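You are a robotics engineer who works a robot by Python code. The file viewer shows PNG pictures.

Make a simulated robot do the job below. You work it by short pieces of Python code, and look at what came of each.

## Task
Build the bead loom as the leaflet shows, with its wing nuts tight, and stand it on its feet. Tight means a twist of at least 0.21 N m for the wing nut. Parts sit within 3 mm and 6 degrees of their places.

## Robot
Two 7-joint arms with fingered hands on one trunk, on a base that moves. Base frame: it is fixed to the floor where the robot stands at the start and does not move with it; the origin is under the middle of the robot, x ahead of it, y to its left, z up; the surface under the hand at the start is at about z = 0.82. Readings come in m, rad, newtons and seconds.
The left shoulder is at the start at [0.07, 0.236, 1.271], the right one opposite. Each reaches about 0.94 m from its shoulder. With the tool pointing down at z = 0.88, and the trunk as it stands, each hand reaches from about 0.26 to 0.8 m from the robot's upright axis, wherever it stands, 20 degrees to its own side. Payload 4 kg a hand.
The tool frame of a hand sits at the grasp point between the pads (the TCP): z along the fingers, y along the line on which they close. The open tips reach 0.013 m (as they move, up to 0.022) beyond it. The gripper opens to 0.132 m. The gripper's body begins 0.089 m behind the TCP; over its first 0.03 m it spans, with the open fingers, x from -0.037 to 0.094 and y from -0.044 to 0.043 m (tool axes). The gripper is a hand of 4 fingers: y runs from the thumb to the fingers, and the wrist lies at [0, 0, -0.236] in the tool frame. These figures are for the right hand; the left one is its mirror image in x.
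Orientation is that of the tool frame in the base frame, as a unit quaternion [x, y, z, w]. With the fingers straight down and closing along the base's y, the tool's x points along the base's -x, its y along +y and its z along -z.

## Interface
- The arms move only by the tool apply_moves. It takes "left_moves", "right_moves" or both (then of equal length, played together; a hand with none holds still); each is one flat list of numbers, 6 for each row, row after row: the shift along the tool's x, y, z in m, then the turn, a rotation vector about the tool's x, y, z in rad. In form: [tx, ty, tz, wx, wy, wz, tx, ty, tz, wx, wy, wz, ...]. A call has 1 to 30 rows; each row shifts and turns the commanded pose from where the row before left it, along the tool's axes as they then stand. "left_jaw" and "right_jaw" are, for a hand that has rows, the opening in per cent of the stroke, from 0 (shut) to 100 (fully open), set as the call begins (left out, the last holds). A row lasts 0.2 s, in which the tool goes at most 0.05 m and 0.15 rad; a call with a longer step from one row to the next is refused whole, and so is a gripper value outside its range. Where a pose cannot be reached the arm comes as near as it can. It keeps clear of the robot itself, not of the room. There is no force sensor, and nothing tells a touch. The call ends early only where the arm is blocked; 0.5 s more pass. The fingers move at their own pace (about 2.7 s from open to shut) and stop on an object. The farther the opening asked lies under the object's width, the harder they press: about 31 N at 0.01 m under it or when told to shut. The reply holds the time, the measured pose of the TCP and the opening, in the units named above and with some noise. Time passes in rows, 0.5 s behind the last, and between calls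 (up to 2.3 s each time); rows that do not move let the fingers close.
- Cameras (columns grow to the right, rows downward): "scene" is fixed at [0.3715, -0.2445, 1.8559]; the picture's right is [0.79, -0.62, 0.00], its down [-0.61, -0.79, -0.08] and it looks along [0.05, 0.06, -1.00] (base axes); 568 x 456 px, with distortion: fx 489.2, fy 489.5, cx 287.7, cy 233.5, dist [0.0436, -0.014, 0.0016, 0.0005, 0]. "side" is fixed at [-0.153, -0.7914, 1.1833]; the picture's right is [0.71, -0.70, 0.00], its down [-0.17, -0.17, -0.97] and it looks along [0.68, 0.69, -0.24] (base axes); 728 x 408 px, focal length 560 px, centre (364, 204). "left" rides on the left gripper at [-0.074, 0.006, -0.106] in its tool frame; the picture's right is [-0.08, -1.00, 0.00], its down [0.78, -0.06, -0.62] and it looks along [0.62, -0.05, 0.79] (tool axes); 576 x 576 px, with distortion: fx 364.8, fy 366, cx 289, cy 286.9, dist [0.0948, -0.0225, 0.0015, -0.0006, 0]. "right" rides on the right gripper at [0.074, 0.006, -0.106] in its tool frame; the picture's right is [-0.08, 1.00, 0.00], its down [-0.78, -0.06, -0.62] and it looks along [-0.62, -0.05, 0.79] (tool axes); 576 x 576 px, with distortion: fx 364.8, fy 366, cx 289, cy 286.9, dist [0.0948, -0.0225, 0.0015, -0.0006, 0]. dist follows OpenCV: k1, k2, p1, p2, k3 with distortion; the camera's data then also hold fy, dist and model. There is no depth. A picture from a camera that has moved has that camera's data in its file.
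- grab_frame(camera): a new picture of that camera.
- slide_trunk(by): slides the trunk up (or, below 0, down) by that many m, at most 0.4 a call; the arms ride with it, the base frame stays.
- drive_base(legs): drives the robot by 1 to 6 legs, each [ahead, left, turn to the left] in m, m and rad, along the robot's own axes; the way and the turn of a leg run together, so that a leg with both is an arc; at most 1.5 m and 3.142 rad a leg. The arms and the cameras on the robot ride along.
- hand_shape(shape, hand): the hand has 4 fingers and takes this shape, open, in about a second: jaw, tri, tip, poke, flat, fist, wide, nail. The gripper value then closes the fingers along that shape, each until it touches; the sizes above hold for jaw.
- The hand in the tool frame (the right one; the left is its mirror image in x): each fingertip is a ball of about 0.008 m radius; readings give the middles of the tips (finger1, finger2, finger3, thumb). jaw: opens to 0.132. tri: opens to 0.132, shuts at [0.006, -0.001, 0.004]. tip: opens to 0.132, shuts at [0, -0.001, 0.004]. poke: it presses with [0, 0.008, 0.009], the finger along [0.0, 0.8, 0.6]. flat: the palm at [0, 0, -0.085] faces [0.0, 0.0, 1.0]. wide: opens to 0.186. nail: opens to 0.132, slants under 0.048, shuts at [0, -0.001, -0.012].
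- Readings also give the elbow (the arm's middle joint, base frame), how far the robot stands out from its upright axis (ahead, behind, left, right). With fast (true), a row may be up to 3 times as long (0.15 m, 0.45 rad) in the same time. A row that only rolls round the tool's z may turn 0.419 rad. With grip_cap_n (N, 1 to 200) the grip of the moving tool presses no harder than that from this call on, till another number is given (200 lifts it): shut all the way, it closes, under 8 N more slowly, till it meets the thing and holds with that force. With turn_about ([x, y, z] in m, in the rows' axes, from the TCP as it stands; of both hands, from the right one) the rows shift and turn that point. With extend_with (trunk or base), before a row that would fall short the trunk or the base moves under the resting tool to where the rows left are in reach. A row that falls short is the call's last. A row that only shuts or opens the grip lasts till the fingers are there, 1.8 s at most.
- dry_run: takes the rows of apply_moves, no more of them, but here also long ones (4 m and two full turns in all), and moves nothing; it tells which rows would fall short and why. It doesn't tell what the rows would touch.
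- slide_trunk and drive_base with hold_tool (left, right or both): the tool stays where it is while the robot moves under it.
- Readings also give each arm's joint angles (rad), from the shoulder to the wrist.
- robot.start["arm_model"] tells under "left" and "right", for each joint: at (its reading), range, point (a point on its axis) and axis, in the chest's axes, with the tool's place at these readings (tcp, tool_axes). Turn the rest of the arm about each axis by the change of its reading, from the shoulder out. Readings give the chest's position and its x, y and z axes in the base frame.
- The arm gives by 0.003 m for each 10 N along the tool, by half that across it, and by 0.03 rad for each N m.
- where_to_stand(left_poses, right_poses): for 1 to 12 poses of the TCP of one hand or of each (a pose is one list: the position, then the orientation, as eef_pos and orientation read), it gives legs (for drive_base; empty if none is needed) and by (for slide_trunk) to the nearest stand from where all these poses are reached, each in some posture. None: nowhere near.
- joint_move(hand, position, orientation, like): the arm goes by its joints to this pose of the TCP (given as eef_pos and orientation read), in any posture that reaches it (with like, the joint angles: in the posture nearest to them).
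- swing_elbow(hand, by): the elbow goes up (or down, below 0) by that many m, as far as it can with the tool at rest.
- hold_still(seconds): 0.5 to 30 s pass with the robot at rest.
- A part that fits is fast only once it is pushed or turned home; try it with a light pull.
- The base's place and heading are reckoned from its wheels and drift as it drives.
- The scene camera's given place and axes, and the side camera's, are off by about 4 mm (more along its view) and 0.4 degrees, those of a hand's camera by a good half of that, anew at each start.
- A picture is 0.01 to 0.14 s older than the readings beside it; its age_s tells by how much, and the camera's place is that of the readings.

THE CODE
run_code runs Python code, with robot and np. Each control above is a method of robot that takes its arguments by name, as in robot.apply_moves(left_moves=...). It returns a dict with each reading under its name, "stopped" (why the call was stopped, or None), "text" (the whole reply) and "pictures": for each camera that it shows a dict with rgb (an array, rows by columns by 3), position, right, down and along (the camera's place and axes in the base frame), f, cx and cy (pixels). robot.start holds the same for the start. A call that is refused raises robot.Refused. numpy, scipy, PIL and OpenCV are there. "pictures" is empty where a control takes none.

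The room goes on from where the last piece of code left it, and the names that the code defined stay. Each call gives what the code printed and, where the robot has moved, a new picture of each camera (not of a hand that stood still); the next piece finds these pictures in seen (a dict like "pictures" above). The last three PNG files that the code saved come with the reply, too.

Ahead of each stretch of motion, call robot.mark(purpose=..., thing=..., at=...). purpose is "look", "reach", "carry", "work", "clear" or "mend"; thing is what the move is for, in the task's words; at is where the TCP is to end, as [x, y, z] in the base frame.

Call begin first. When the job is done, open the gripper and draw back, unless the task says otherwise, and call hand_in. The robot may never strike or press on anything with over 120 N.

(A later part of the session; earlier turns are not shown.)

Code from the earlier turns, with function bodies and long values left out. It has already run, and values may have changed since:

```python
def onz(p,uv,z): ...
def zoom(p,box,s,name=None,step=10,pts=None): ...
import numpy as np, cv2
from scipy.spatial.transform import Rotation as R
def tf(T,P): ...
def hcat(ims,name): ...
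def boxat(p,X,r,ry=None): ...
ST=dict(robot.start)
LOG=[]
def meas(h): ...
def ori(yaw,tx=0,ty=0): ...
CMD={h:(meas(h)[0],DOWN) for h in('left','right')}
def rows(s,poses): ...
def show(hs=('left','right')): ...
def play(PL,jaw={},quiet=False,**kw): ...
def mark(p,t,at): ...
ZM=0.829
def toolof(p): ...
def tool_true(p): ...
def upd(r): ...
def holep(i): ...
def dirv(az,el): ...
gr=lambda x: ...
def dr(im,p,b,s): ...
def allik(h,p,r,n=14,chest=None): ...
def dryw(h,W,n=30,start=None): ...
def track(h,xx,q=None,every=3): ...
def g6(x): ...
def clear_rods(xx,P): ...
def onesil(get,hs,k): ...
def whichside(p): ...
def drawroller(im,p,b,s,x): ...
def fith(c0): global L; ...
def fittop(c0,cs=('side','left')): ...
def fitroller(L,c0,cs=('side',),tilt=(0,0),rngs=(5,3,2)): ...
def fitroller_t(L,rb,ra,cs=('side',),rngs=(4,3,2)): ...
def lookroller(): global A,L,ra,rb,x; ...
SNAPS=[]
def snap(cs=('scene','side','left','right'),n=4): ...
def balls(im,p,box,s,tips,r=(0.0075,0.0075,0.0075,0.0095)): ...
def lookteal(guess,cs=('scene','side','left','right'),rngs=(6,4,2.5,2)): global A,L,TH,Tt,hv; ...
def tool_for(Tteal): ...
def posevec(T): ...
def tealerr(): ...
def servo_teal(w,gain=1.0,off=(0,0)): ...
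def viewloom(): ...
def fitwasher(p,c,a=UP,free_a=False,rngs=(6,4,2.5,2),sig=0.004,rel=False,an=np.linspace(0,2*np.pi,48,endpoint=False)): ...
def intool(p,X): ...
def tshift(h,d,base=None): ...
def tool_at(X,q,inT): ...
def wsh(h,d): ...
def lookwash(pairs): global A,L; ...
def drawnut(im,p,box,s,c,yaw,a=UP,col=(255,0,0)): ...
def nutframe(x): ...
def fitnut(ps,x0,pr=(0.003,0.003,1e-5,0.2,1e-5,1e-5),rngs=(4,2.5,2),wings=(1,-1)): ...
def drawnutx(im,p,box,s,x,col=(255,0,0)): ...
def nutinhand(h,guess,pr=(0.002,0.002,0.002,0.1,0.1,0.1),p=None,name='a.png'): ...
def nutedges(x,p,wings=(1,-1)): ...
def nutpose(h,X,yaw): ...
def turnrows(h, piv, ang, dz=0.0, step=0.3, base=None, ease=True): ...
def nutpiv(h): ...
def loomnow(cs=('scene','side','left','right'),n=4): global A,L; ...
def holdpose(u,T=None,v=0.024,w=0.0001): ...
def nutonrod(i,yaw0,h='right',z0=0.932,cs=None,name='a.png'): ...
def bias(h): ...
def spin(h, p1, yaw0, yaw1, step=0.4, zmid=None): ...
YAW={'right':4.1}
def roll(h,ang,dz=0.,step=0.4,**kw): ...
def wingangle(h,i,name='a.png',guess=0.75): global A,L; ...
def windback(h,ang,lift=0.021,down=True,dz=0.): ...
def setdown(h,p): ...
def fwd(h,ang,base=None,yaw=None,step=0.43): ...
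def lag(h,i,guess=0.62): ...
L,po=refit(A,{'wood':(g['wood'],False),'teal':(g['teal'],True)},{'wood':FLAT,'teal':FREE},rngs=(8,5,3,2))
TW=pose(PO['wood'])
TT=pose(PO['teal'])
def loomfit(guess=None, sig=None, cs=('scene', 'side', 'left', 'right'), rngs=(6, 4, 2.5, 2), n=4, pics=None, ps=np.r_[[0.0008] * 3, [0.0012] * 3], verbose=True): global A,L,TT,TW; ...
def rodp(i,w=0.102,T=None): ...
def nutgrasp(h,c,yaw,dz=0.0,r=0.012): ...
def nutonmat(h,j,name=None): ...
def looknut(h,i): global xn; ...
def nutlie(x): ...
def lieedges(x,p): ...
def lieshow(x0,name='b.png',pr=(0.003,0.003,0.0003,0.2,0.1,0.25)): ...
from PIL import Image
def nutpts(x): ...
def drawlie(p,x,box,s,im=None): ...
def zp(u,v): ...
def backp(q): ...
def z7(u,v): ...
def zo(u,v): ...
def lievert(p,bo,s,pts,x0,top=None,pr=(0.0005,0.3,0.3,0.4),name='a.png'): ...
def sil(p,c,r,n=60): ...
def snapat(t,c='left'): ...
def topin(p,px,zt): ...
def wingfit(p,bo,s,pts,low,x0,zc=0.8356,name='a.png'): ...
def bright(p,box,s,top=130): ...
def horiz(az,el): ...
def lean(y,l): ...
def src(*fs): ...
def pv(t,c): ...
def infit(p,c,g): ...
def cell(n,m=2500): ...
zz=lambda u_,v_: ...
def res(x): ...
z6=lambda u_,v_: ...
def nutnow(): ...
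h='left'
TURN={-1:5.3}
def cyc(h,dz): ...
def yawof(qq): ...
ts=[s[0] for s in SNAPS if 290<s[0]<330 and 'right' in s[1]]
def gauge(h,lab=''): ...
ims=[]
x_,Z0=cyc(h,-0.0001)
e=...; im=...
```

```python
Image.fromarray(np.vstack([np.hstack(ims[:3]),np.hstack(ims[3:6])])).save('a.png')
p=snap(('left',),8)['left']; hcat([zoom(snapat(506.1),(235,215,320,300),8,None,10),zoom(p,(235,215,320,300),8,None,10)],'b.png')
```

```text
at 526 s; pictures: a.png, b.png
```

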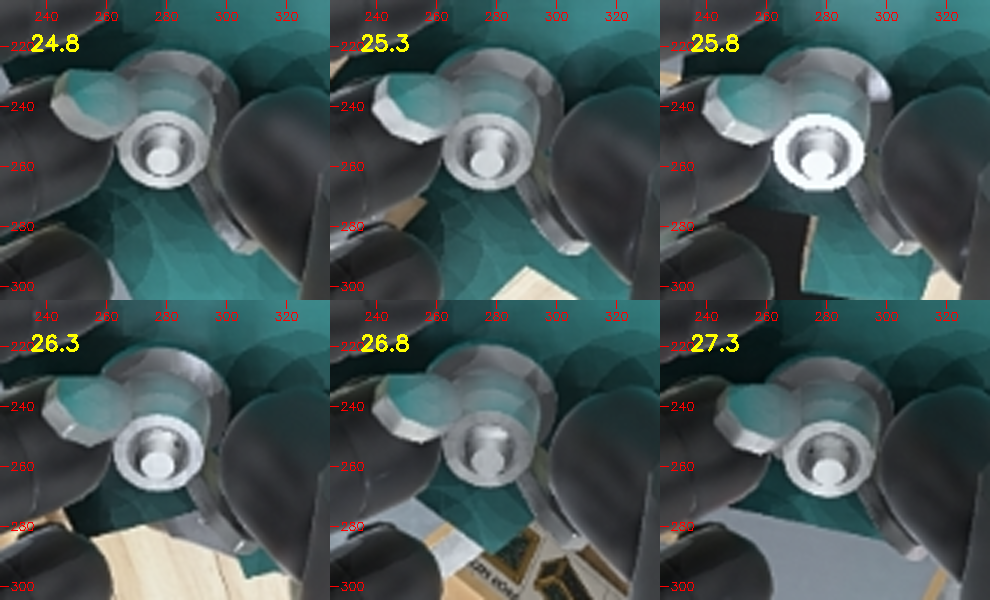

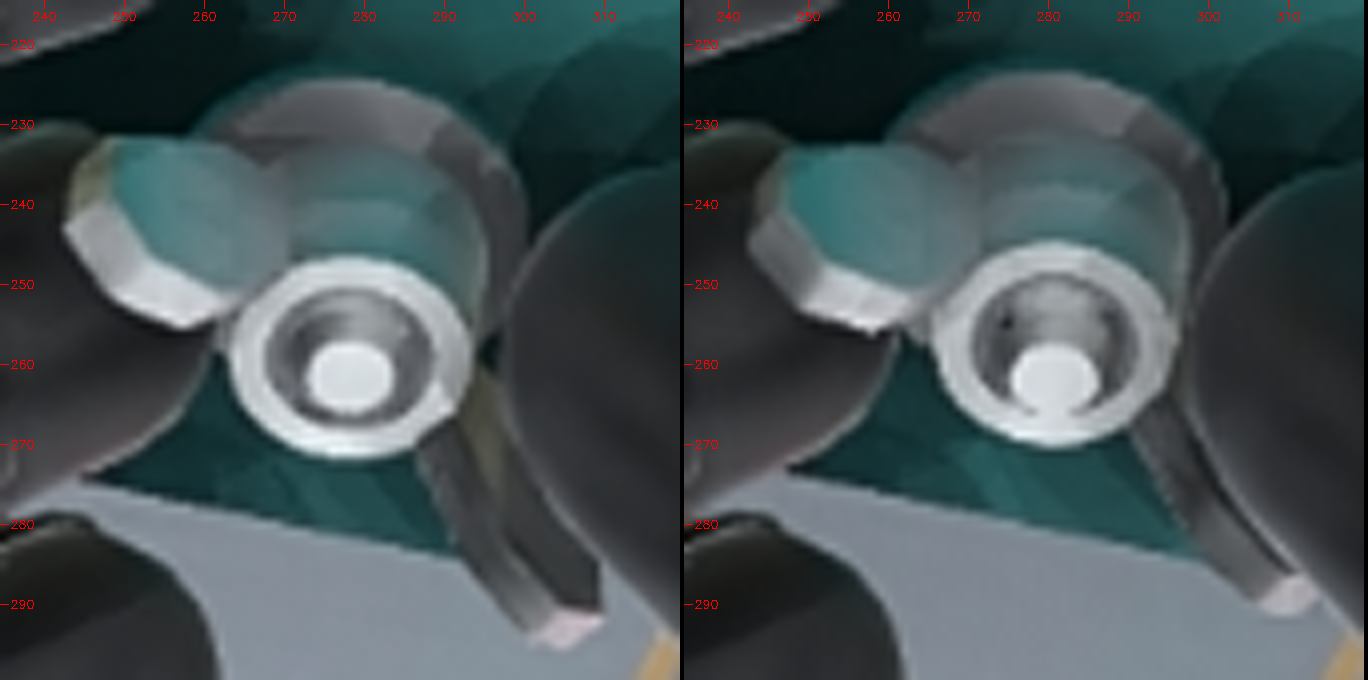

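```python
print(ST["left joints allow a turn about the tool's z of"] if "left joints allow a turn about the tool's z of" in ST else None, ST['left_joint angles'])
p0_=p
play({h:fwd(h,0.26,Z0,step=0.14)},fast=True); TURN[-1]+=0.26; e,im=gauge(h,'%.1f'%TURN[-1])
p=snap(('left',),8)['left']; hcat([zoom(p0_,(235,215,320,300),8,None,10),zoom(p,(235,215,320,300),8,None,10)],'b.png')
```

```text
[0.349, -5.76] [2.208, -0.024, -2.32, 2.028, -0.654, 0.288, -2.653]
t 526.7 rows 2
left pos [0.4134 0.0041 0.9432] err mm [-0.6  0.6  0.6] rot err mrad [0.2 2.8 4.8] open 0.0122 j [ 2.23 -0.04 -2.34  2.03 -0.61  0.3  -2.9 ]
27.6 t 526.7 yaw err 4.8 other 1.9 pos err [-0.6  0.6  0.6] op 0.0122 [0.0003 0.0152 0.0045] [-0.0004 -0.0159  0.0036]
at 527 s; pictures: scene, left, side, b.png
```

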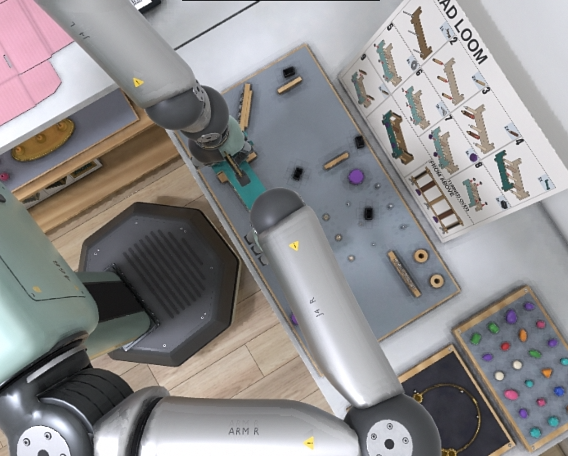

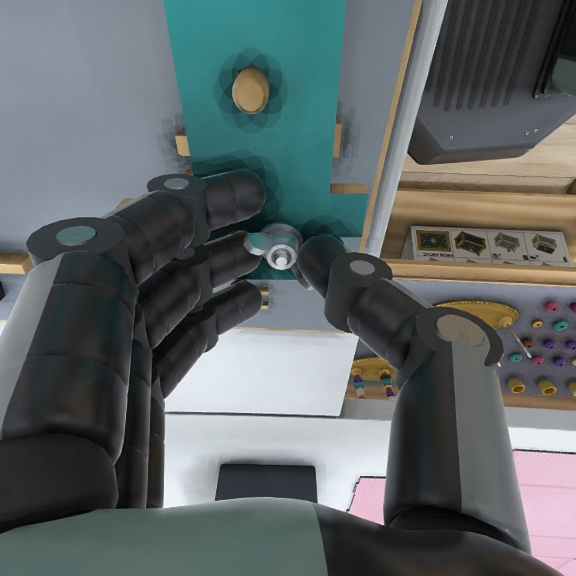

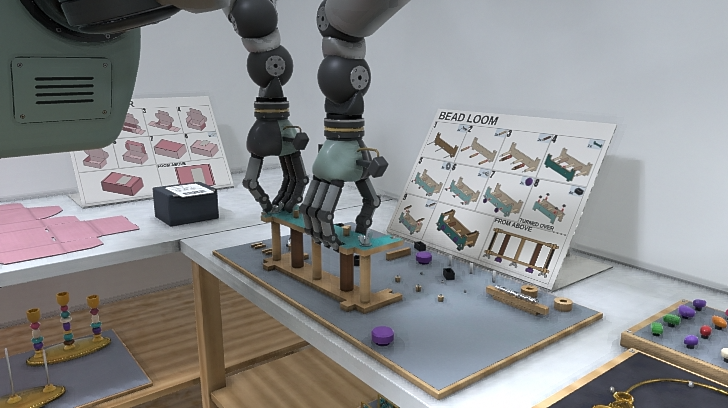

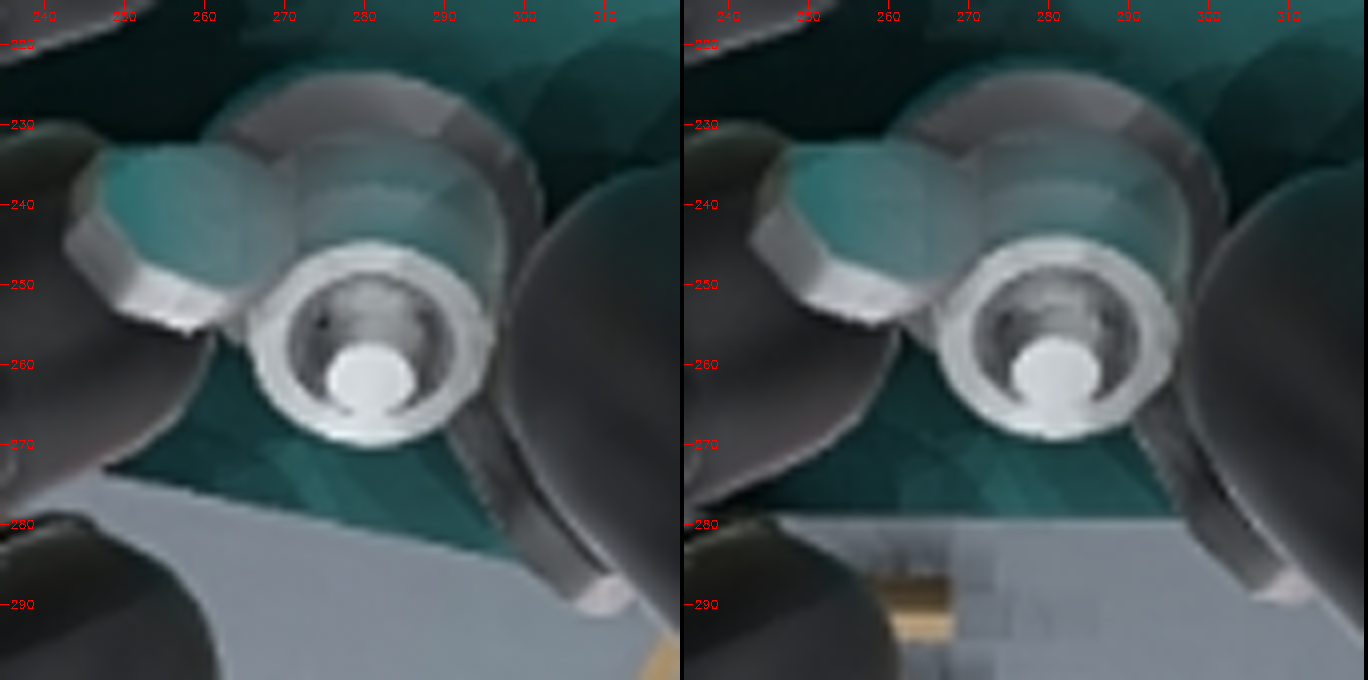

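```python
ims=[]
x_,Z0=cyc(h,0.0); TURN[-1]-=3.65-np.pi
for j,ang in enumerate((0.85,0.35,0.35,0.35)):
    play({h:(x_ if j==0 else [])+fwd(h,ang,Z0,step=0.2 if j else 0.3)},fast=True,quiet=True); TURN[-1]+=ang; e,im=gauge(h,'%.1f'%TURN[-1]); ims.append(im)
    if e>7 or ST['left_opening']>0.0131: break
hcat(ims,'a.png'); print(YAW,Z0)
```

```text
27.9 t 530.3 yaw err 4.5 other 2.0 pos err [-0.6  3.4  1.2] op 0.0121 [0.0003 0.0152 0.0045] [-0.0004 -0.0159  0.0036]
28.2 t 531.1 yaw err 4.1 other 2.0 pos err [-0.9  3.1  1.6] op 0.0121 [0.0003 0.0152 0.0045] [-0.0004 -0.0159  0.0036]
28.6 t 532.0 yaw err 3.9 other 2.0 pos err [-3.4 -0.5  1.7] op 0.0133 [-0.0002  0.0151  0.0052] [-0.0008 -0.0192  0.0046]
{'right': 3.37, 'left': 0.39000000000000035} [0.414  0.0035 0.9426]
at 532 s; pictures: scene, left, side, a.png
```

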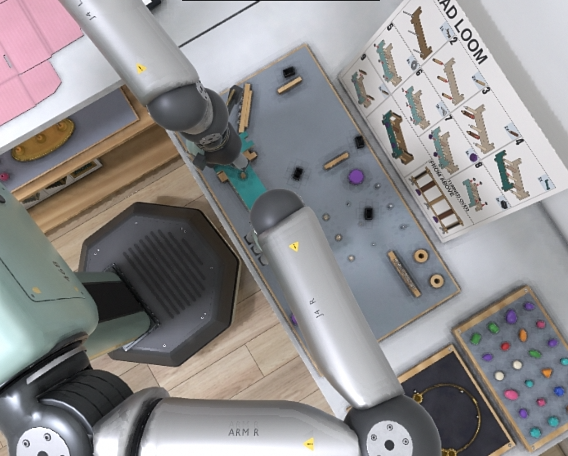

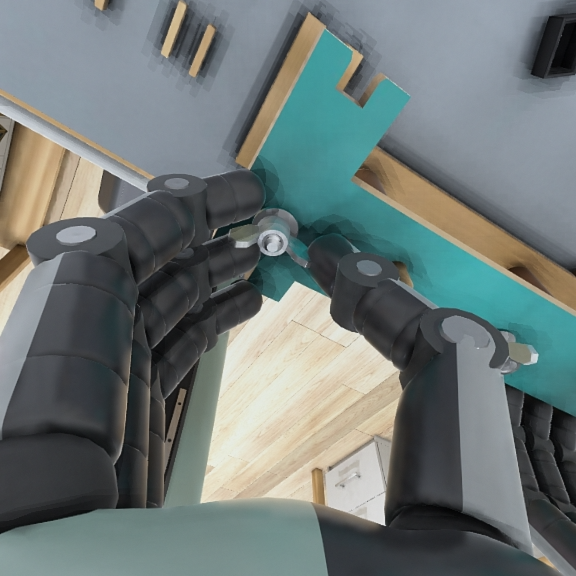

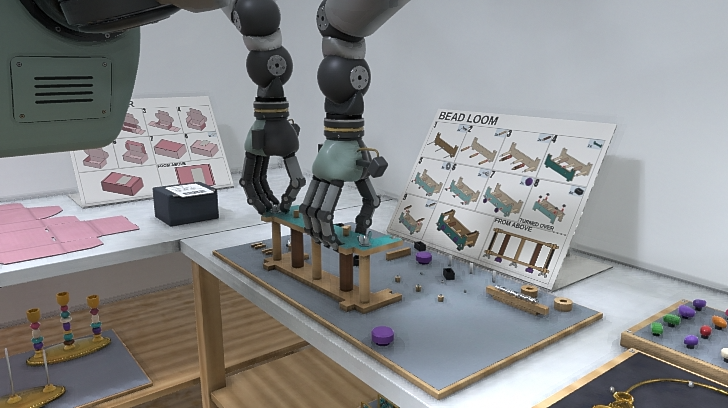

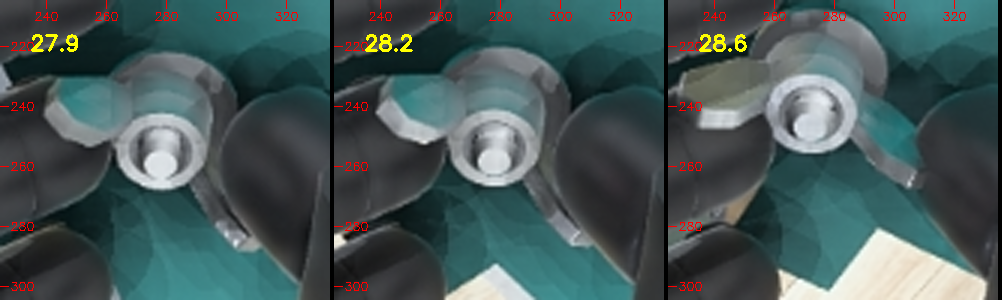

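```python
TW0=TW.copy(); loomfit(sig=[0.004,0.004,0.0003,0.002,0.002,0.02],n=5); p=L[h]; T=tool_true(p)
print('tool',T[:3,3].round(4),'rod',rodp(-1,0.1).round(4),'cmd',CMD[h][0],'yaw true %.4f cmd %.4f'%(np.arctan2(-T[1,0],-T[0,0]),YAW[h]))
box=np.array([225,200,335,300]); im=zoom(p,box,8,None,10)
def wingdir(p,pxs,z):
    c=rodp(-1,0.1); return [np.arctan2(*(onz(p,np.array(q_,float),z)-c)[1::-1]) for q_ in pxs]
tips=tf(T,np.array(ST['left_fingertips'])); print(np.array(ST['left_fingertips']))
im2=im.copy(); balls(im2,p,box,8,tips); hcat([im,im2],'a.png')
show()
for l in LOG[-5:]: print(l['t'],l['left_eef_pos'],l['left_orientation'],l['left_joint angles'],l['right_eef_pos'],l['right_joint angles'][6])
```

```text
[('scene', 0, 5, 0.28), ('scene', 1, 41, 0.25), ('side', 0, 104, 0.13), ('side', 1, 48, 0.17), ('left', 0, 10, 0.69), ('left', 1, 63, 0.06), ('right', 0, 5, 0.23), ('right', 1, 134, 0.2)]
  loom [ 0.387  -0.1141  0.8378] u [-0.073 -0.997  0.   ] v [ 0.997 -0.073 -0.002] w [0.002 0.    1.   ] moved [-0.7 -0.1 -0.2 -0.8 -2.  -8.3]
tool [0.4103 0.001  0.9449] rod [0.4141 0.0063 0.9377] cmd [0.414  0.0035 0.9426] yaw true 0.3941 cmd 0.3900
[[-0.0228  0.0146  0.0051]
 [-0.0002  0.0151  0.0052]
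 [ 0.0233  0.0136  0.005 ]
 [-0.0008 -0.0192  0.0046]]
left pos [0.4106 0.003  0.9443] err mm [-3.4 -0.5  1.7] rot err mrad [-6.7  2.8  4.4] open 0.0133 j [ 2.05  0.09 -2.15  2.01 -0.9   0.23 -0.89]
right pos [ 0.4048 -0.1824  0.9287] err mm [-2.6 -0.2  1.6] rot err mrad [ 4.4  1.7 -0.3] open 0.0447 j [ 1.87  0.71 -2.05  2.23 -1.21  0.01 -0.02]
525.9 [0.4127, 0.0053, 0.9436] [0.663, 0.749, 0.003, -0.002] [2.208, -0.024, -2.32, 2.028, -0.654, 0.288, -2.653] [0.4061, -0.1822, 0.9292] -0.023
526.7 [0.4134, 0.0041, 0.9432] [0.753, 0.658, -0.001, -0.001] [2.229, -0.037, -2.344, 2.033, -0.613, 0.297, -2.897] [0.4061, -0.1822, 0.9292] -0.023
530.3 [0.4134, 0.0069, 0.9438] [-0.52, 0.854, 0.0, -0.001] [1.995, 0.129, -2.084, 2.004, -0.991, 0.202, -0.223] [0.4061, -0.1821, 0.9293] -0.023
531.1 [0.4131, 0.0066, 0.9442] [-0.363, 0.932, -0.003, 0.002] [2.021, 0.119, -2.11, 2.012, -0.955, 0.206, -0.559] [0.4061, -0.1821, 0.9292] -0.023
532.0 [0.4106, 0.003, 0.9443] [-0.196, 0.981, -0.003, -0.002] [2.054, 0.094, -2.147, 2.014, -0.899, 0.227, -0.888] [0.4048, -0.1824, 0.9287] -0.021
at 532 s; pictures: a.png
```

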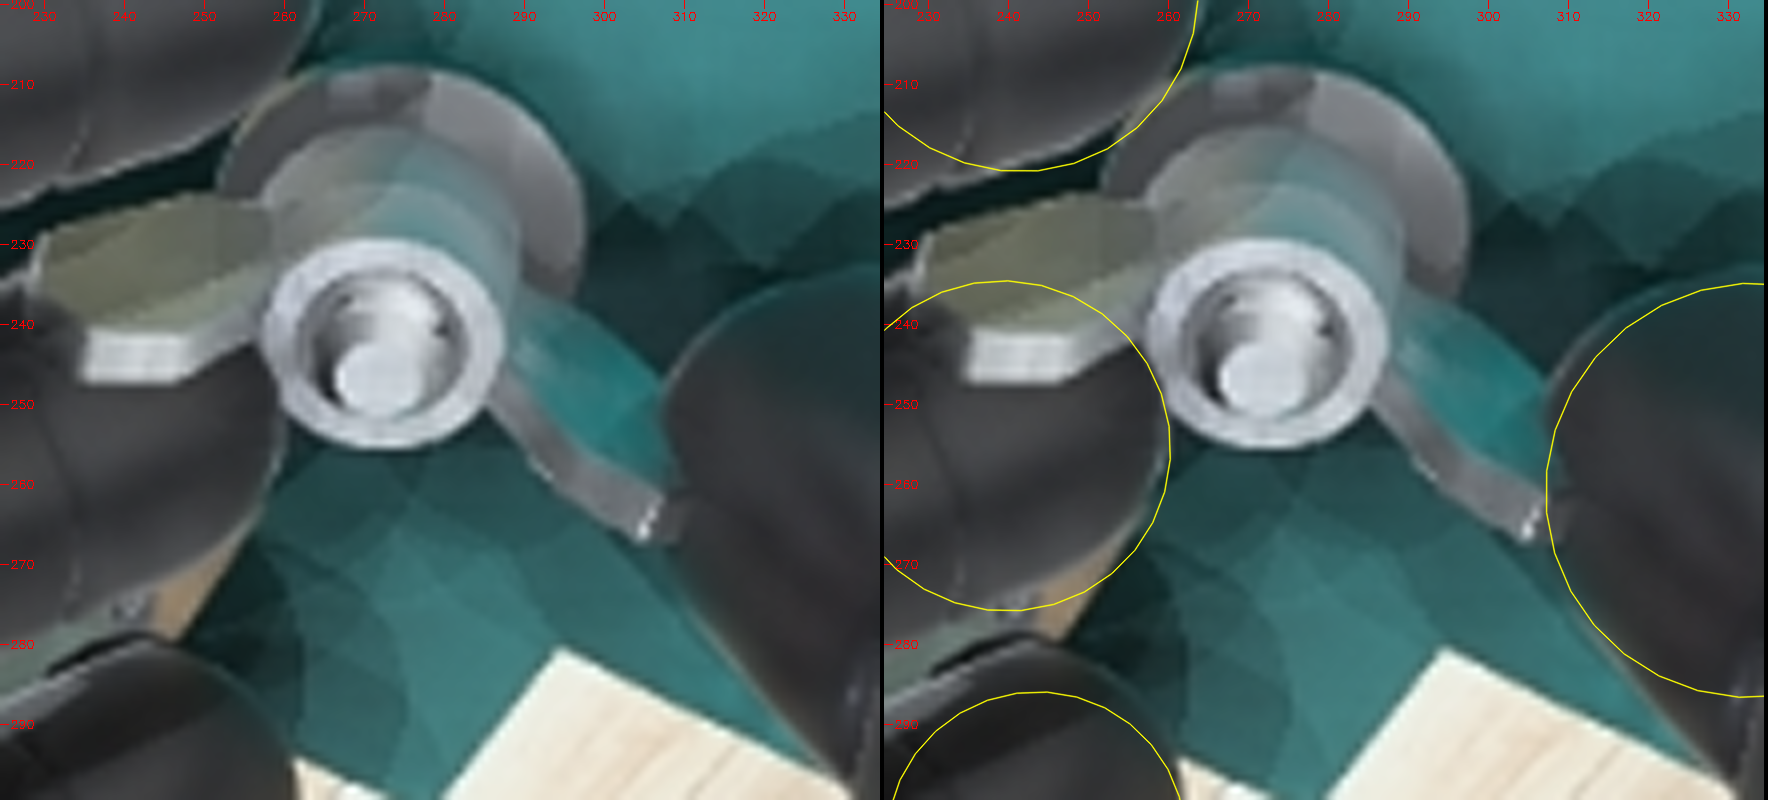

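```python
mark('work','wing nut',Z0)
Z0=Z0+[0.0008,0.0003,0]
play({h:fwd(h,-0.0,Z0) if False else [(Z0.copy(),ori(YAW[h]+0.25)),(Z0.copy(),ori(YAW[h]+0.5))]},fast=True,quiet=True); YAW[h]+=0.5
play({h:[CMD[h]]+fwd(h,0.1,Z0)},{h:0.007},quiet=True)
e,im=gauge(h,'closed'); show(); p=snap((h,),4)[h]; zoom(p,(225,200,335,300),8,'a.png',10); print(YAW)
```

```text
closed t 534.0 yaw err 5.4 other 1.4 pos err [-0.2  1.   2.1] op 0.008 [-0.0001  0.0105  0.0038] [ 0.0001 -0.0087  0.0021]
left pos [0.4146 0.0048 0.9447] err mm [-0.2  1.   2.1] rot err mrad [-1.1 -2.6  6.7] open 0.008 j [ 2.03  0.12 -2.11  2.01 -0.96  0.22 -0.51]
right pos [ 0.4052 -0.182   0.9284] err mm [-2.2  0.2  1.3] rot err mrad [ 3.1  3.2 -0.3] open 0.0447 j [ 1.87  0.71 -2.05  2.23 -1.21  0.02 -0.02]
{'right': 3.37, 'left': 0.7900000000000004}
at 534 s; pictures: scene, left, side, a.png
```

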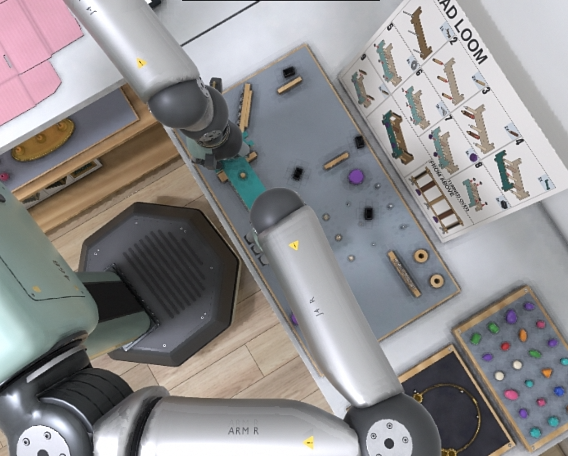

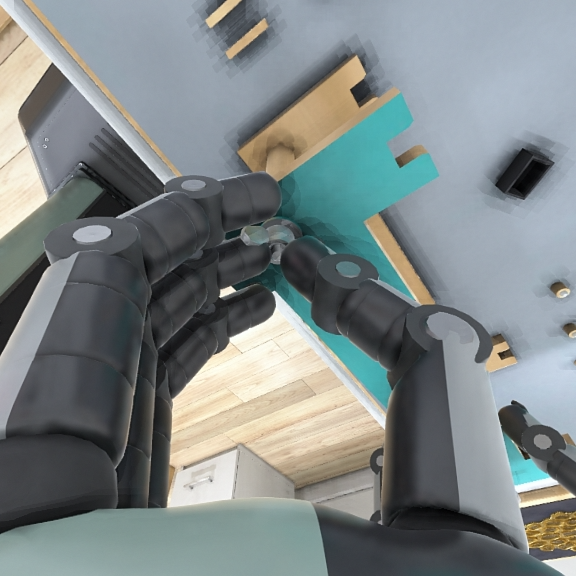

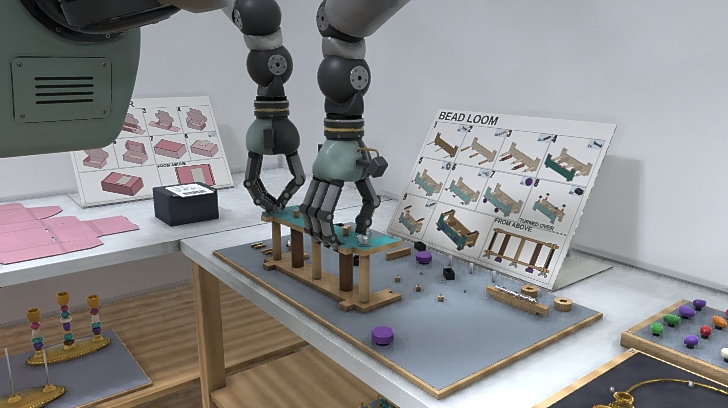

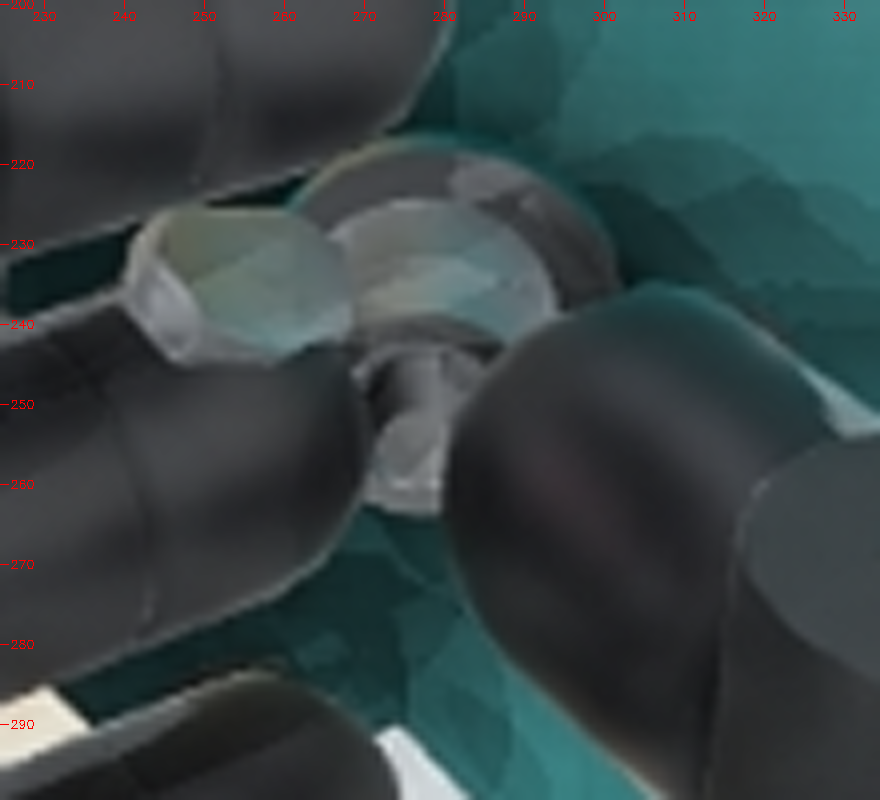

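```python
def loomyaw():
    loomfit(sig=[0.004,0.004,0.0003,0.002,0.002,0.02],n=4,verbose=False); o={}
    for c in('left','right'):
        T=tool_true(L[c]); o[c]=np.arctan2(-T[1,0],-T[0,0])
    ly=np.arctan2(TW[1,1],TW[0,1]); yc={c:np.arctan2(*(-CMD[c][1].apply([1,0,0]))[1::-1]) for c in o}
    print('   loom yaw %.4f'%ly,TW[:3,3].round(4),' hand yaw errs (mrad)',{c:round(((o[c]-yc[c]+np.pi)%(2*np.pi)-np.pi)*1000,1) for c in o}); return ly
ims=[]; loomyaw()
for k in range(2):
    play({h:fwd(h,0.14,Z0,step=0.14)},quiet=True); e,im=gauge(h,'%.2f'%YAW[h]); ims.append(zoom(snapat(ST['t'],h),(225,200,335,300),6,None,10)); ly=loomyaw()
    if e>16: break
hcat(ims,'a.png'); show()
```

```text
loom yaw -0.0745 [ 0.3871 -0.1138  0.8378]  hand yaw errs (mrad) {'left': np.float64(3.9), 'right': np.float64(2.9)}
0.65 t 534.6 yaw err 11.6 other 1.3 pos err [-1.8  1.9  1.6] op 0.0076 [0.     0.0121 0.0051] [-0.0002 -0.0121  0.0029]
   loom yaw -0.0751 [ 0.3867 -0.1141  0.8377]  hand yaw errs (mrad) {'left': np.float64(10.2), 'right': np.float64(2.6)}
0.51 t 535.3 yaw err 13.8 other 1.3 pos err [-0.7  1.6  1.3] op 0.0072 [0.0004 0.0126 0.0046] [ 0.0006 -0.0108  0.0028]
   loom yaw -0.0748 [ 0.3865 -0.1139  0.8377]  hand yaw errs (mrad) {'left': np.float64(12.9), 'right': np.float64(2.7)}
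left pos [0.4141 0.0054 0.9439] err mm [-0.7  1.6  1.3] rot err mrad [-2.4  1.4 13.9] open 0.0072 j [ 2.04  0.1  -2.13  2.01 -0.92  0.22 -0.77]
right pos [ 0.4052 -0.1822  0.9284] err mm [-2.2 -0.   1.3] rot err mrad [3.2 6.  2.5] open 0.0449 j [ 1.87  0.71 -2.05  2.23 -1.21  0.02 -0.02]
at 535 s; pictures: scene, left, side, a.png
```

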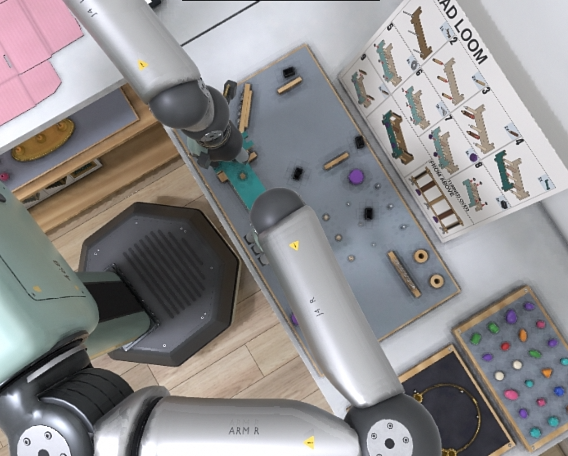

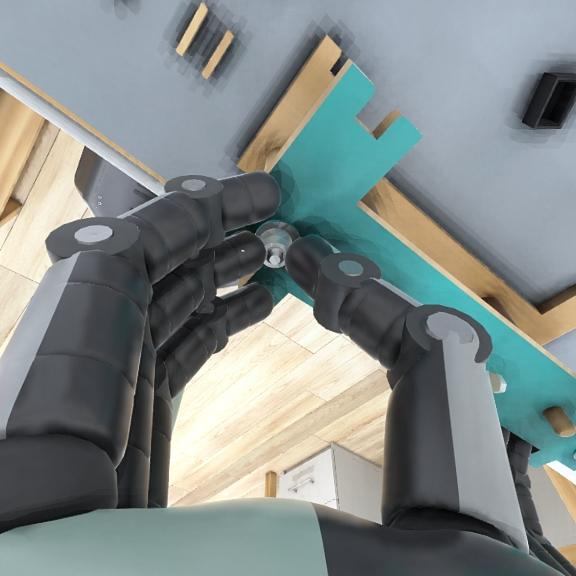

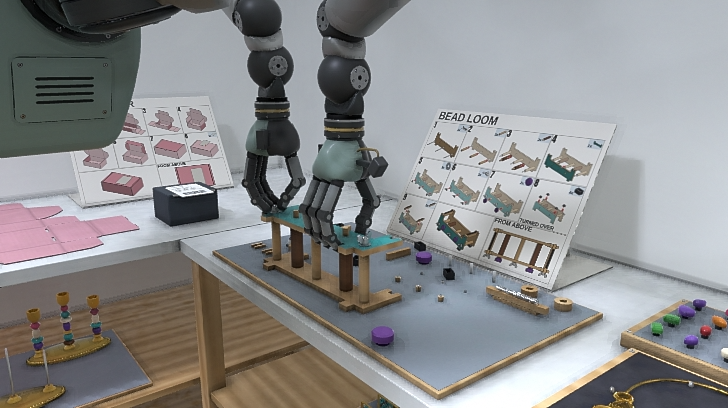

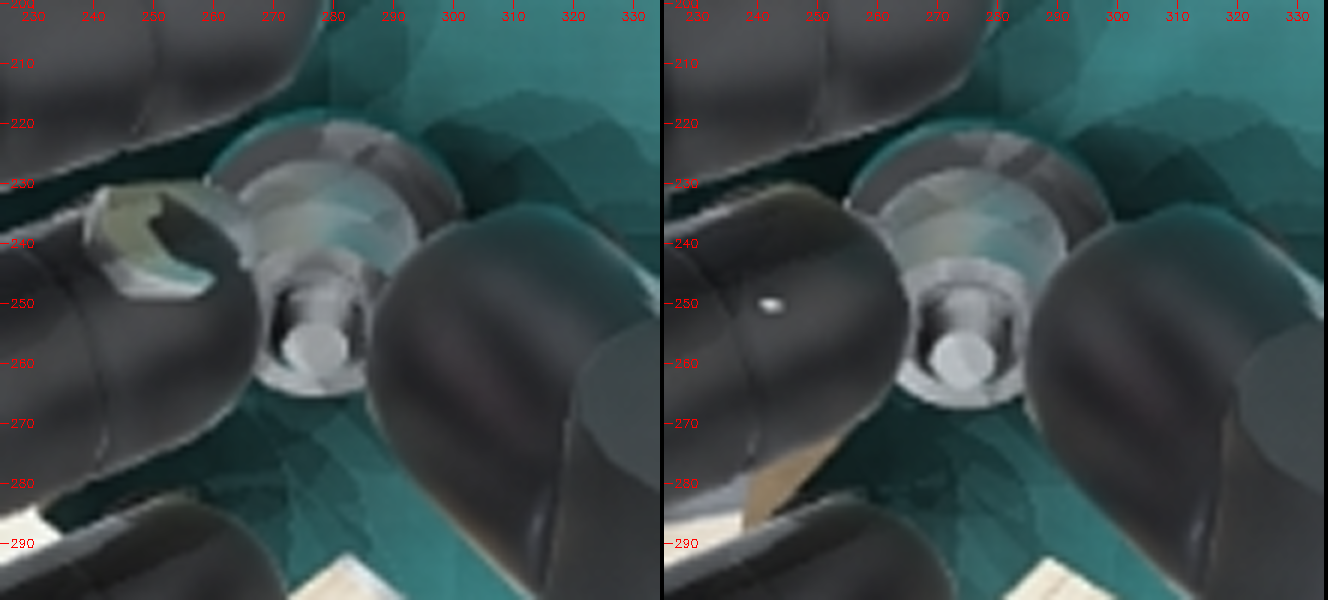

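```python
ims=[]
for t in (531.1,532.0,534.0,534.6,535.3):
    p=snapat(t,'left'); im=zoom(p,(230,220,300,275),9,None,10); cv2.putText(im,str(t),(40,50),0,0.8,(255,255,0),2); ims.append(im)
hcat(ims[:3],'a.png'); hcat(ims[3:],'b.png')
```

```text
at 535 s; pictures: a.png, b.png
```

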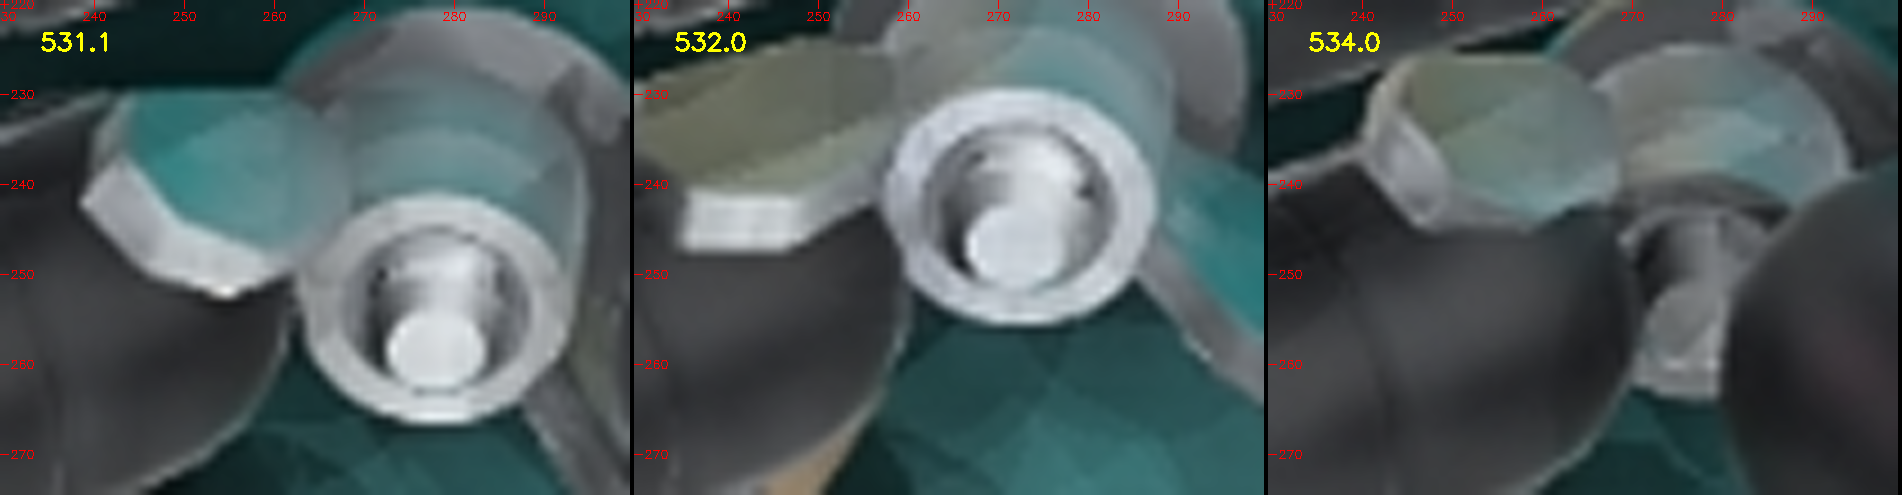

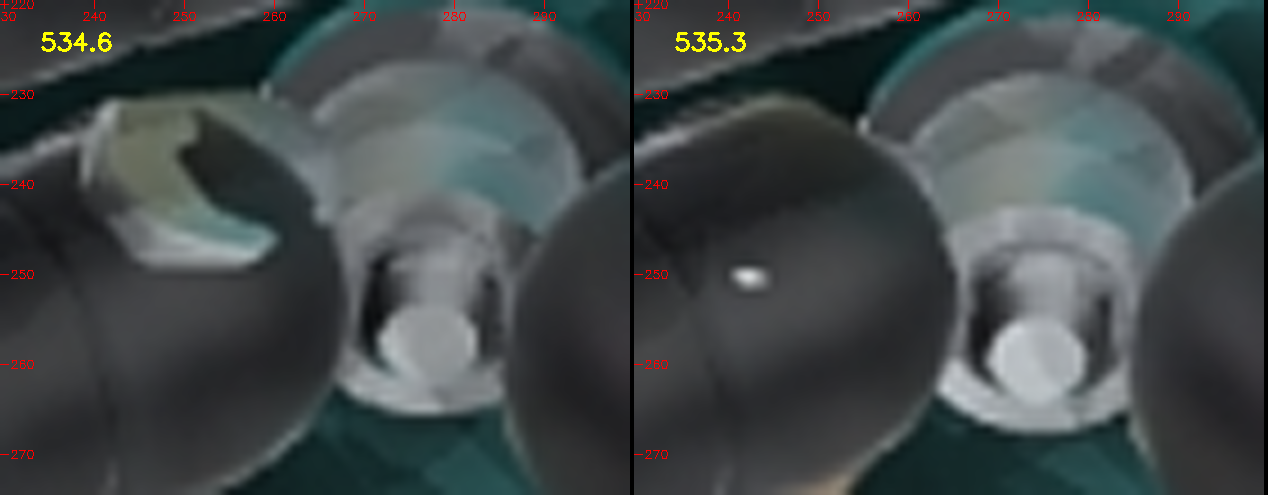

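```python
def wang(t,cor,hub,c='left',bo=(230,220),s=9,lead=1.45):
    p=snapat(t,c); zz=lambda u_,v_: np.array([bo[0]+u_/s-0.5,bo[1]+v_/s-0.5]); T=toolof(p)
    z0=T[2,3]-0.0156+0.0087; H=onz(p,zz(*hub),z0); C=onz(p,zz(*cor),z0+0.0075); d=C-H; r=np.hypot(*d[:2]); a=np.arctan2(d[1],d[0])+np.arcsin(lead*0.001/r)
    yw=np.arctan2(T[1,1],T[0,1]); print(t,'r %.1f'%(r*1000),'wing dir %.3f'%a,'lag %.3f'%(yw-a))
wang(531.1,(180,238),(434,308)); wang(532.0,(56,195),(386,205)); wang(534.0,(182,180),(420,285)); wang(534.6,(170,225),(430,303)); wang(535.3,(114,276),(404,320))
```

```text
531.1 r 12.3 wing dir 1.801 lag 0.514
532.0 r 13.0 wing dir 1.757 lag 0.208
534.0 r 12.7 wing dir 1.723 lag 0.643
534.6 r 12.7 wing dir 1.705 lag 0.527
535.3 r 12.7 wing dir 1.713 lag 0.381
at 535 s; pictures: none, as the robot has not moved
```

```python
loomfit(sig=[0.002,0.002,0.0003,0.002,0.002,0.01],n=6)
p=L['right']; c0=rodp(0,0.1025)-[0,0,0.0083]
xm=fitnut([p],np.r_[c0,0.22,0,0],(0.0005,0.0005,0.001,0.3,1e-4,1e-4),rngs=(5,3,2)); print(xm.round(4),c0)
box=boxat(p,c0+[0,0,0.006],50,45); Image.fromarray(drawnutx(zoom(p,box,7,None,20),p,box,7,xm)).save('a.png')
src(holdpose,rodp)
U,V,W=TT[:3,0],TT[:3,1],TT[:3,2]
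def tl(u,v,w): return tf(TT,[u,v,w])
print(tl(0,0,0),holdpose(0.062)[0],CMD['right'][0])
q0=holdpose(0.062)[1]; th=np.radians(35)
for s in(1,-1):
    q=R.from_rotvec(V*th*s)*q0
    if q.apply([0,0,1])@U<0: sgn=s; qE=q
print(sgn,qE.apply([0,0,1]),qE.apply([1,0,0]))
```

```text
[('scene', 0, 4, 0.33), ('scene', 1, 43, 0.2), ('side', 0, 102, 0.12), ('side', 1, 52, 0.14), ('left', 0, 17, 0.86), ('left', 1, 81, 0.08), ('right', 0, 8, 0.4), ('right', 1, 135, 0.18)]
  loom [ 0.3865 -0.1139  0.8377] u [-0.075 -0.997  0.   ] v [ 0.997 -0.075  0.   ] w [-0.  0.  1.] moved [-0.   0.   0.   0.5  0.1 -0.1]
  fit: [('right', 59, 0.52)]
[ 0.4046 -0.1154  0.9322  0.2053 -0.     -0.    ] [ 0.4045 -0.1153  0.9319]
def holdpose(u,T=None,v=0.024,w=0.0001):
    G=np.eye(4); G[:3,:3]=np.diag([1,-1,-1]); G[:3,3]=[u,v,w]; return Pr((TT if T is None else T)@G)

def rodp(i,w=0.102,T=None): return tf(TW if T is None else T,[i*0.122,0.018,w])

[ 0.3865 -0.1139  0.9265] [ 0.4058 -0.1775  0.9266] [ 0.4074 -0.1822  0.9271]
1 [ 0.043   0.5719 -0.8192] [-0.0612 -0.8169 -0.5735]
at 535 s; pictures: a.png
```

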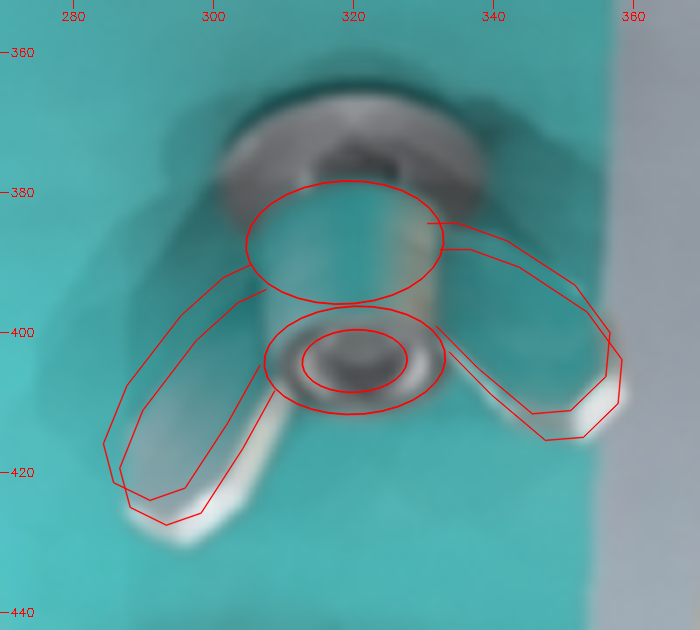

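```python
h='left'; br=np.array([-0.0012,0.0005,0.0008]); bl=np.array([-0.0008,0.0017,0.0006])
def rend(u,v,f): 
    q=R.from_rotvec(V*th*f)*q0; return (tl(u,v,-0.0045)-q.apply([0,0,0.005])-br,q)
sm=lambda n:(lambda t:t*t*(3-2*t))(np.arange(1,n+1)/n)
PR=[rend(0.0655,0.024+0.008*k,0) for k in (0,0.1,0.35,0.7,1)]+[rend(0.0655+0.0685*k,0.032,k) for k in sm(8)]
P,q=CMD[h]; y0=YAW[h]; pg=np.r_[rodp(0,0.1)[:2],0.9468]-bl; yl=3.1
PLf=[(P,q),(P,q),(P+[0,0,0.001],ori(y0+0.2)),(P+[0,0,0.006],ori(y0+0.4)),(P+[0,0,0.017],ori(y0+0.5)),(P+[0,0,0.027],ori(y0+0.65))]
pa=PLf[-1][0]; pb=pg+[0,0,0.024]
PLf+=[(pa+(pb-pa)*k,ori(y0+0.65+(yl-y0-0.65)*k2)) for k,k2 in zip(sm(9),np.linspace(0,1,10)[1:])]
PR+=[PR[-1]]*(len(PLf)-len(PR))
r_=robot.dry_run(left_moves=[float(z) for z in rows(CMD['left'],PLf).ravel()],right_moves=[float(z) for z in rows(CMD['right'],PR).ravel()]); print(r_['text']); assert 'every row' in r_['text']
mark('reach','wing nut',pg)
play({'left':PLf,'right':PR},{'left':0.012,'right':0.108},fast=True); YAW[h]=yl
loomfit(sig=[0.003,0.003,0.0003,0.002,0.002,0.02],n=4)
for c_ in('left','right'):
    T=tool_true(L[c_]); print(c_,'bias',((T[:3,3]-CMD[c_][0])*1000).round(1),'tips in teal',(tf(np.linalg.inv(TT)@T,np.array(ST[c_+'_fingertips']))*1000).round(1).tolist())
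```

```text
every row is in reach
left fingertips at the last pose, as now bent (base frame): [[0.381, -0.124, 0.966], [0.404, -0.128, 0.966], [0.427, -0.125, 0.967], [0.405, -0.104, 0.968]]
right fingertips at the last pose, as now bent (base frame): [[0.376, -0.267, 0.907], [0.377, -0.247, 0.92], [0.379, -0.229, 0.934], [0.439, -0.253, 0.921]]
t 538.8 rows 15
left pos [ 0.4039 -0.1154  0.97  ] err mm [-1.4  1.6 -0.2] rot err mrad [ 6.  -0.1  5.6] open 0.0123 j [ 1.88 -0.13 -1.83  1.7  -1.24  0.26  1.8 ]
right pos [ 0.4087 -0.2523  0.924 ] err mm [-0.7  1.  -1.3] rot err mrad [-4.8 14.7 -3.8] open 0.107 j [ 1.77  1.39 -2.08  2.13 -0.86  0.3  -0.74]
  [('scene', 1, 23, 0.8), ('side', 0, 35, 1.12), ('side', 1, 21, 1.27), ('left', 0, 8, 1.0), ('left', 1, 15, 0.93), ('right', 0, 8, 0.89), ('right', 1, 3, 1.2)]
  loom [ 0.3815 -0.1145  0.837 ] u [-0.071 -0.997 -0.   ] v [ 0.997 -0.071 -0.001] w [ 0.001 -0.     1.   ] moved [ 0.8 -5.  -0.7 -0.8  0.3  4.1]
left bias [-5.4  0.  -0.5] tips in teal [[15.6, -3.7, 38.8], [14.7, 18.9, 38.8], [14.3, 41.4, 38.5], [-14.8, 17.9, 40.2]]
right bias [-0.7  0.9 -0.1] tips in teal [[150.8, -26.4, -17.1], [132.5, -26.6, -4.2], [112.8, -24.2, 9.4], [134.5, 100.8, -3.0]]
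at 539 s; pictures: scene, right, left, side
```

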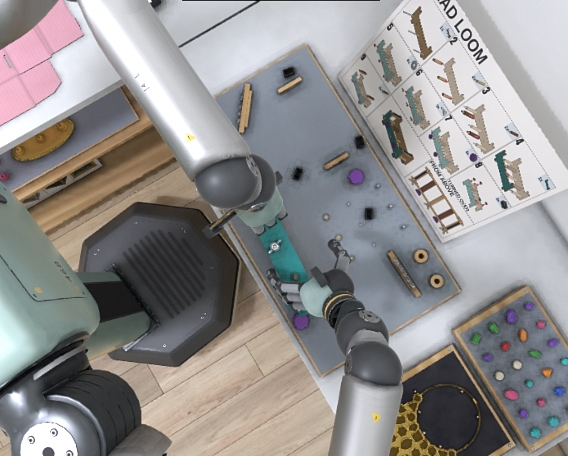

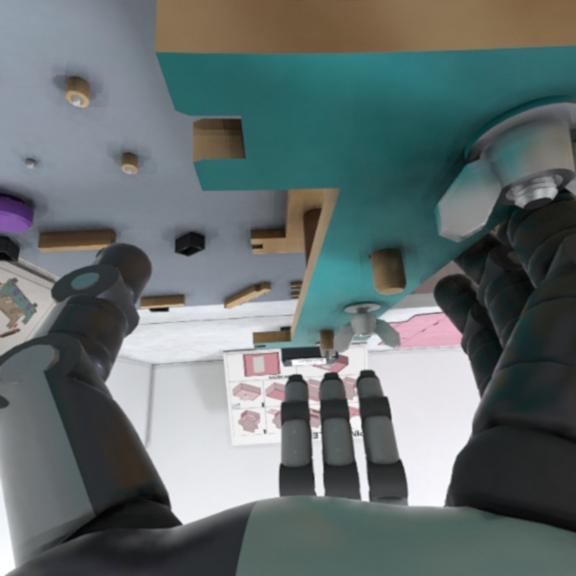

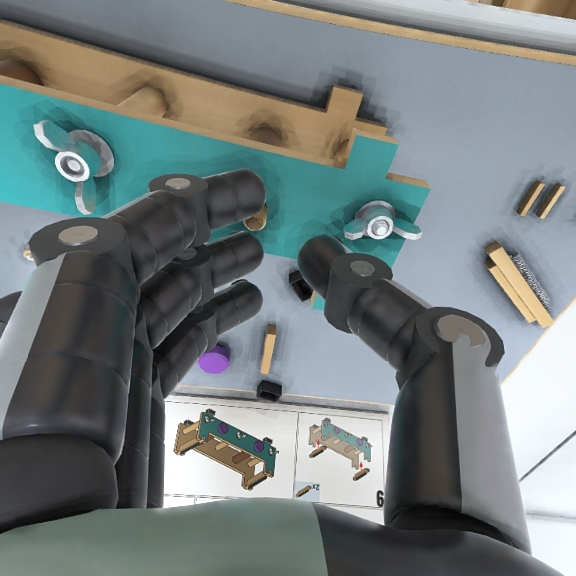

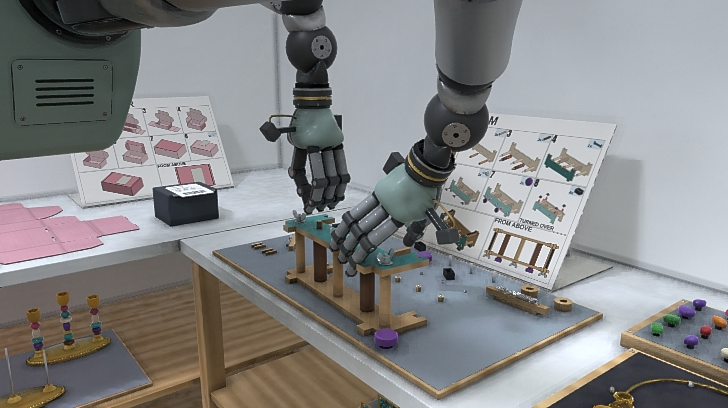

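```python
A=snap(n=6); S=A['scene']; pl=A['left']
mr=onz(pl,np.array([74.,166]),0.9407); lr=onz(pl,np.array([380.,227]),0.9407); rr=onz(S,np.array([303.,294]),0.94); print(mr,lr, onz(S,np.array([275.,246]),0.9407))
u_=(mr-lr); u_[2]=0; print(np.linalg.norm(u_)); u_/=np.linalg.norm(u_); v_=np.cross([0,0,1],u_)
G=np.eye(4); G[:3,:3]=np.c_[u_,v_,[0,0,1]]; G[:3,3]=np.r_[(lr+u_*0.122-v_*0.018)[:2],0.8379]
loomfit(guess=G,sig=[0.006,0.006,0.0005,0.004,0.002,0.04],pics=A,rngs=(10,6,4,2.5,2))
for c_ in('left','right'):
    T=tool_true(L[c_]); print(c_,'bias',((T[:3,3]-CMD[c_][0])*1000).round(1),'tips in teal',(tf(np.linalg.inv(TT)@T,np.array(ST[c_+'_fingertips']))*1000).round(1).tolist())
zoom(A['side'],(270,190,450,360),6,'a.png',20)
S0=snapat(447.3,'scene'); hcat([zoom(S,(230,190,360,350),5,None,20),zoom(S0,(230,190,360,350),5,None,20)],'b.png')
print('knob',onz(S,np.array([301.5,322]),ZM+0.016),onz(A['side'],np.array([386.,334]),ZM+0.016),onz(snapat(447.3,'side'),np.array([382.,331]),ZM+0.016))
```

```text
[ 0.3828 -0.1934  0.9407] [ 0.4028 -0.075   0.9407] [ 0.384  -0.1935  0.9407]
0.12007220574240056
  [('scene', 1, 50, 0.06), ('side', 0, 95, 0.08), ('side', 1, 50, 0.08), ('left', 0, 42, 0.23), ('left', 1, 58, 0.09), ('right', 0, 25, 0.12), ('right', 1, 95, 0.14)]
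  loom [ 0.3655 -0.1892  0.8379] u [-0.185 -0.983  0.001] v [ 0.983 -0.185 -0.001] w [0.001 0.    1.   ] moved [ -2.7   0.2  -0.   -0.7  -0.5 -18.5]
left bias [-1.6  1.4  0.7] tips in teal [[-62.5, 3.5, 39.1], [-65.9, 25.9, 39.2], [-69.0, 48.2, 38.9], [-95.1, 21.5, 40.6]]
right bias [-0.1 -1.4 -0.9] tips in teal [[78.8, -6.0, -18.7], [60.6, -8.2, -5.9], [40.7, -8.1, 7.8], [47.8, 118.5, -4.9]]
knob [ 0.3329 -0.3434  0.845 ] [ 0.3326 -0.3415  0.845 ] [ 0.335  -0.3321  0.845 ]
at 539 s; pictures: a.png, b.png
```

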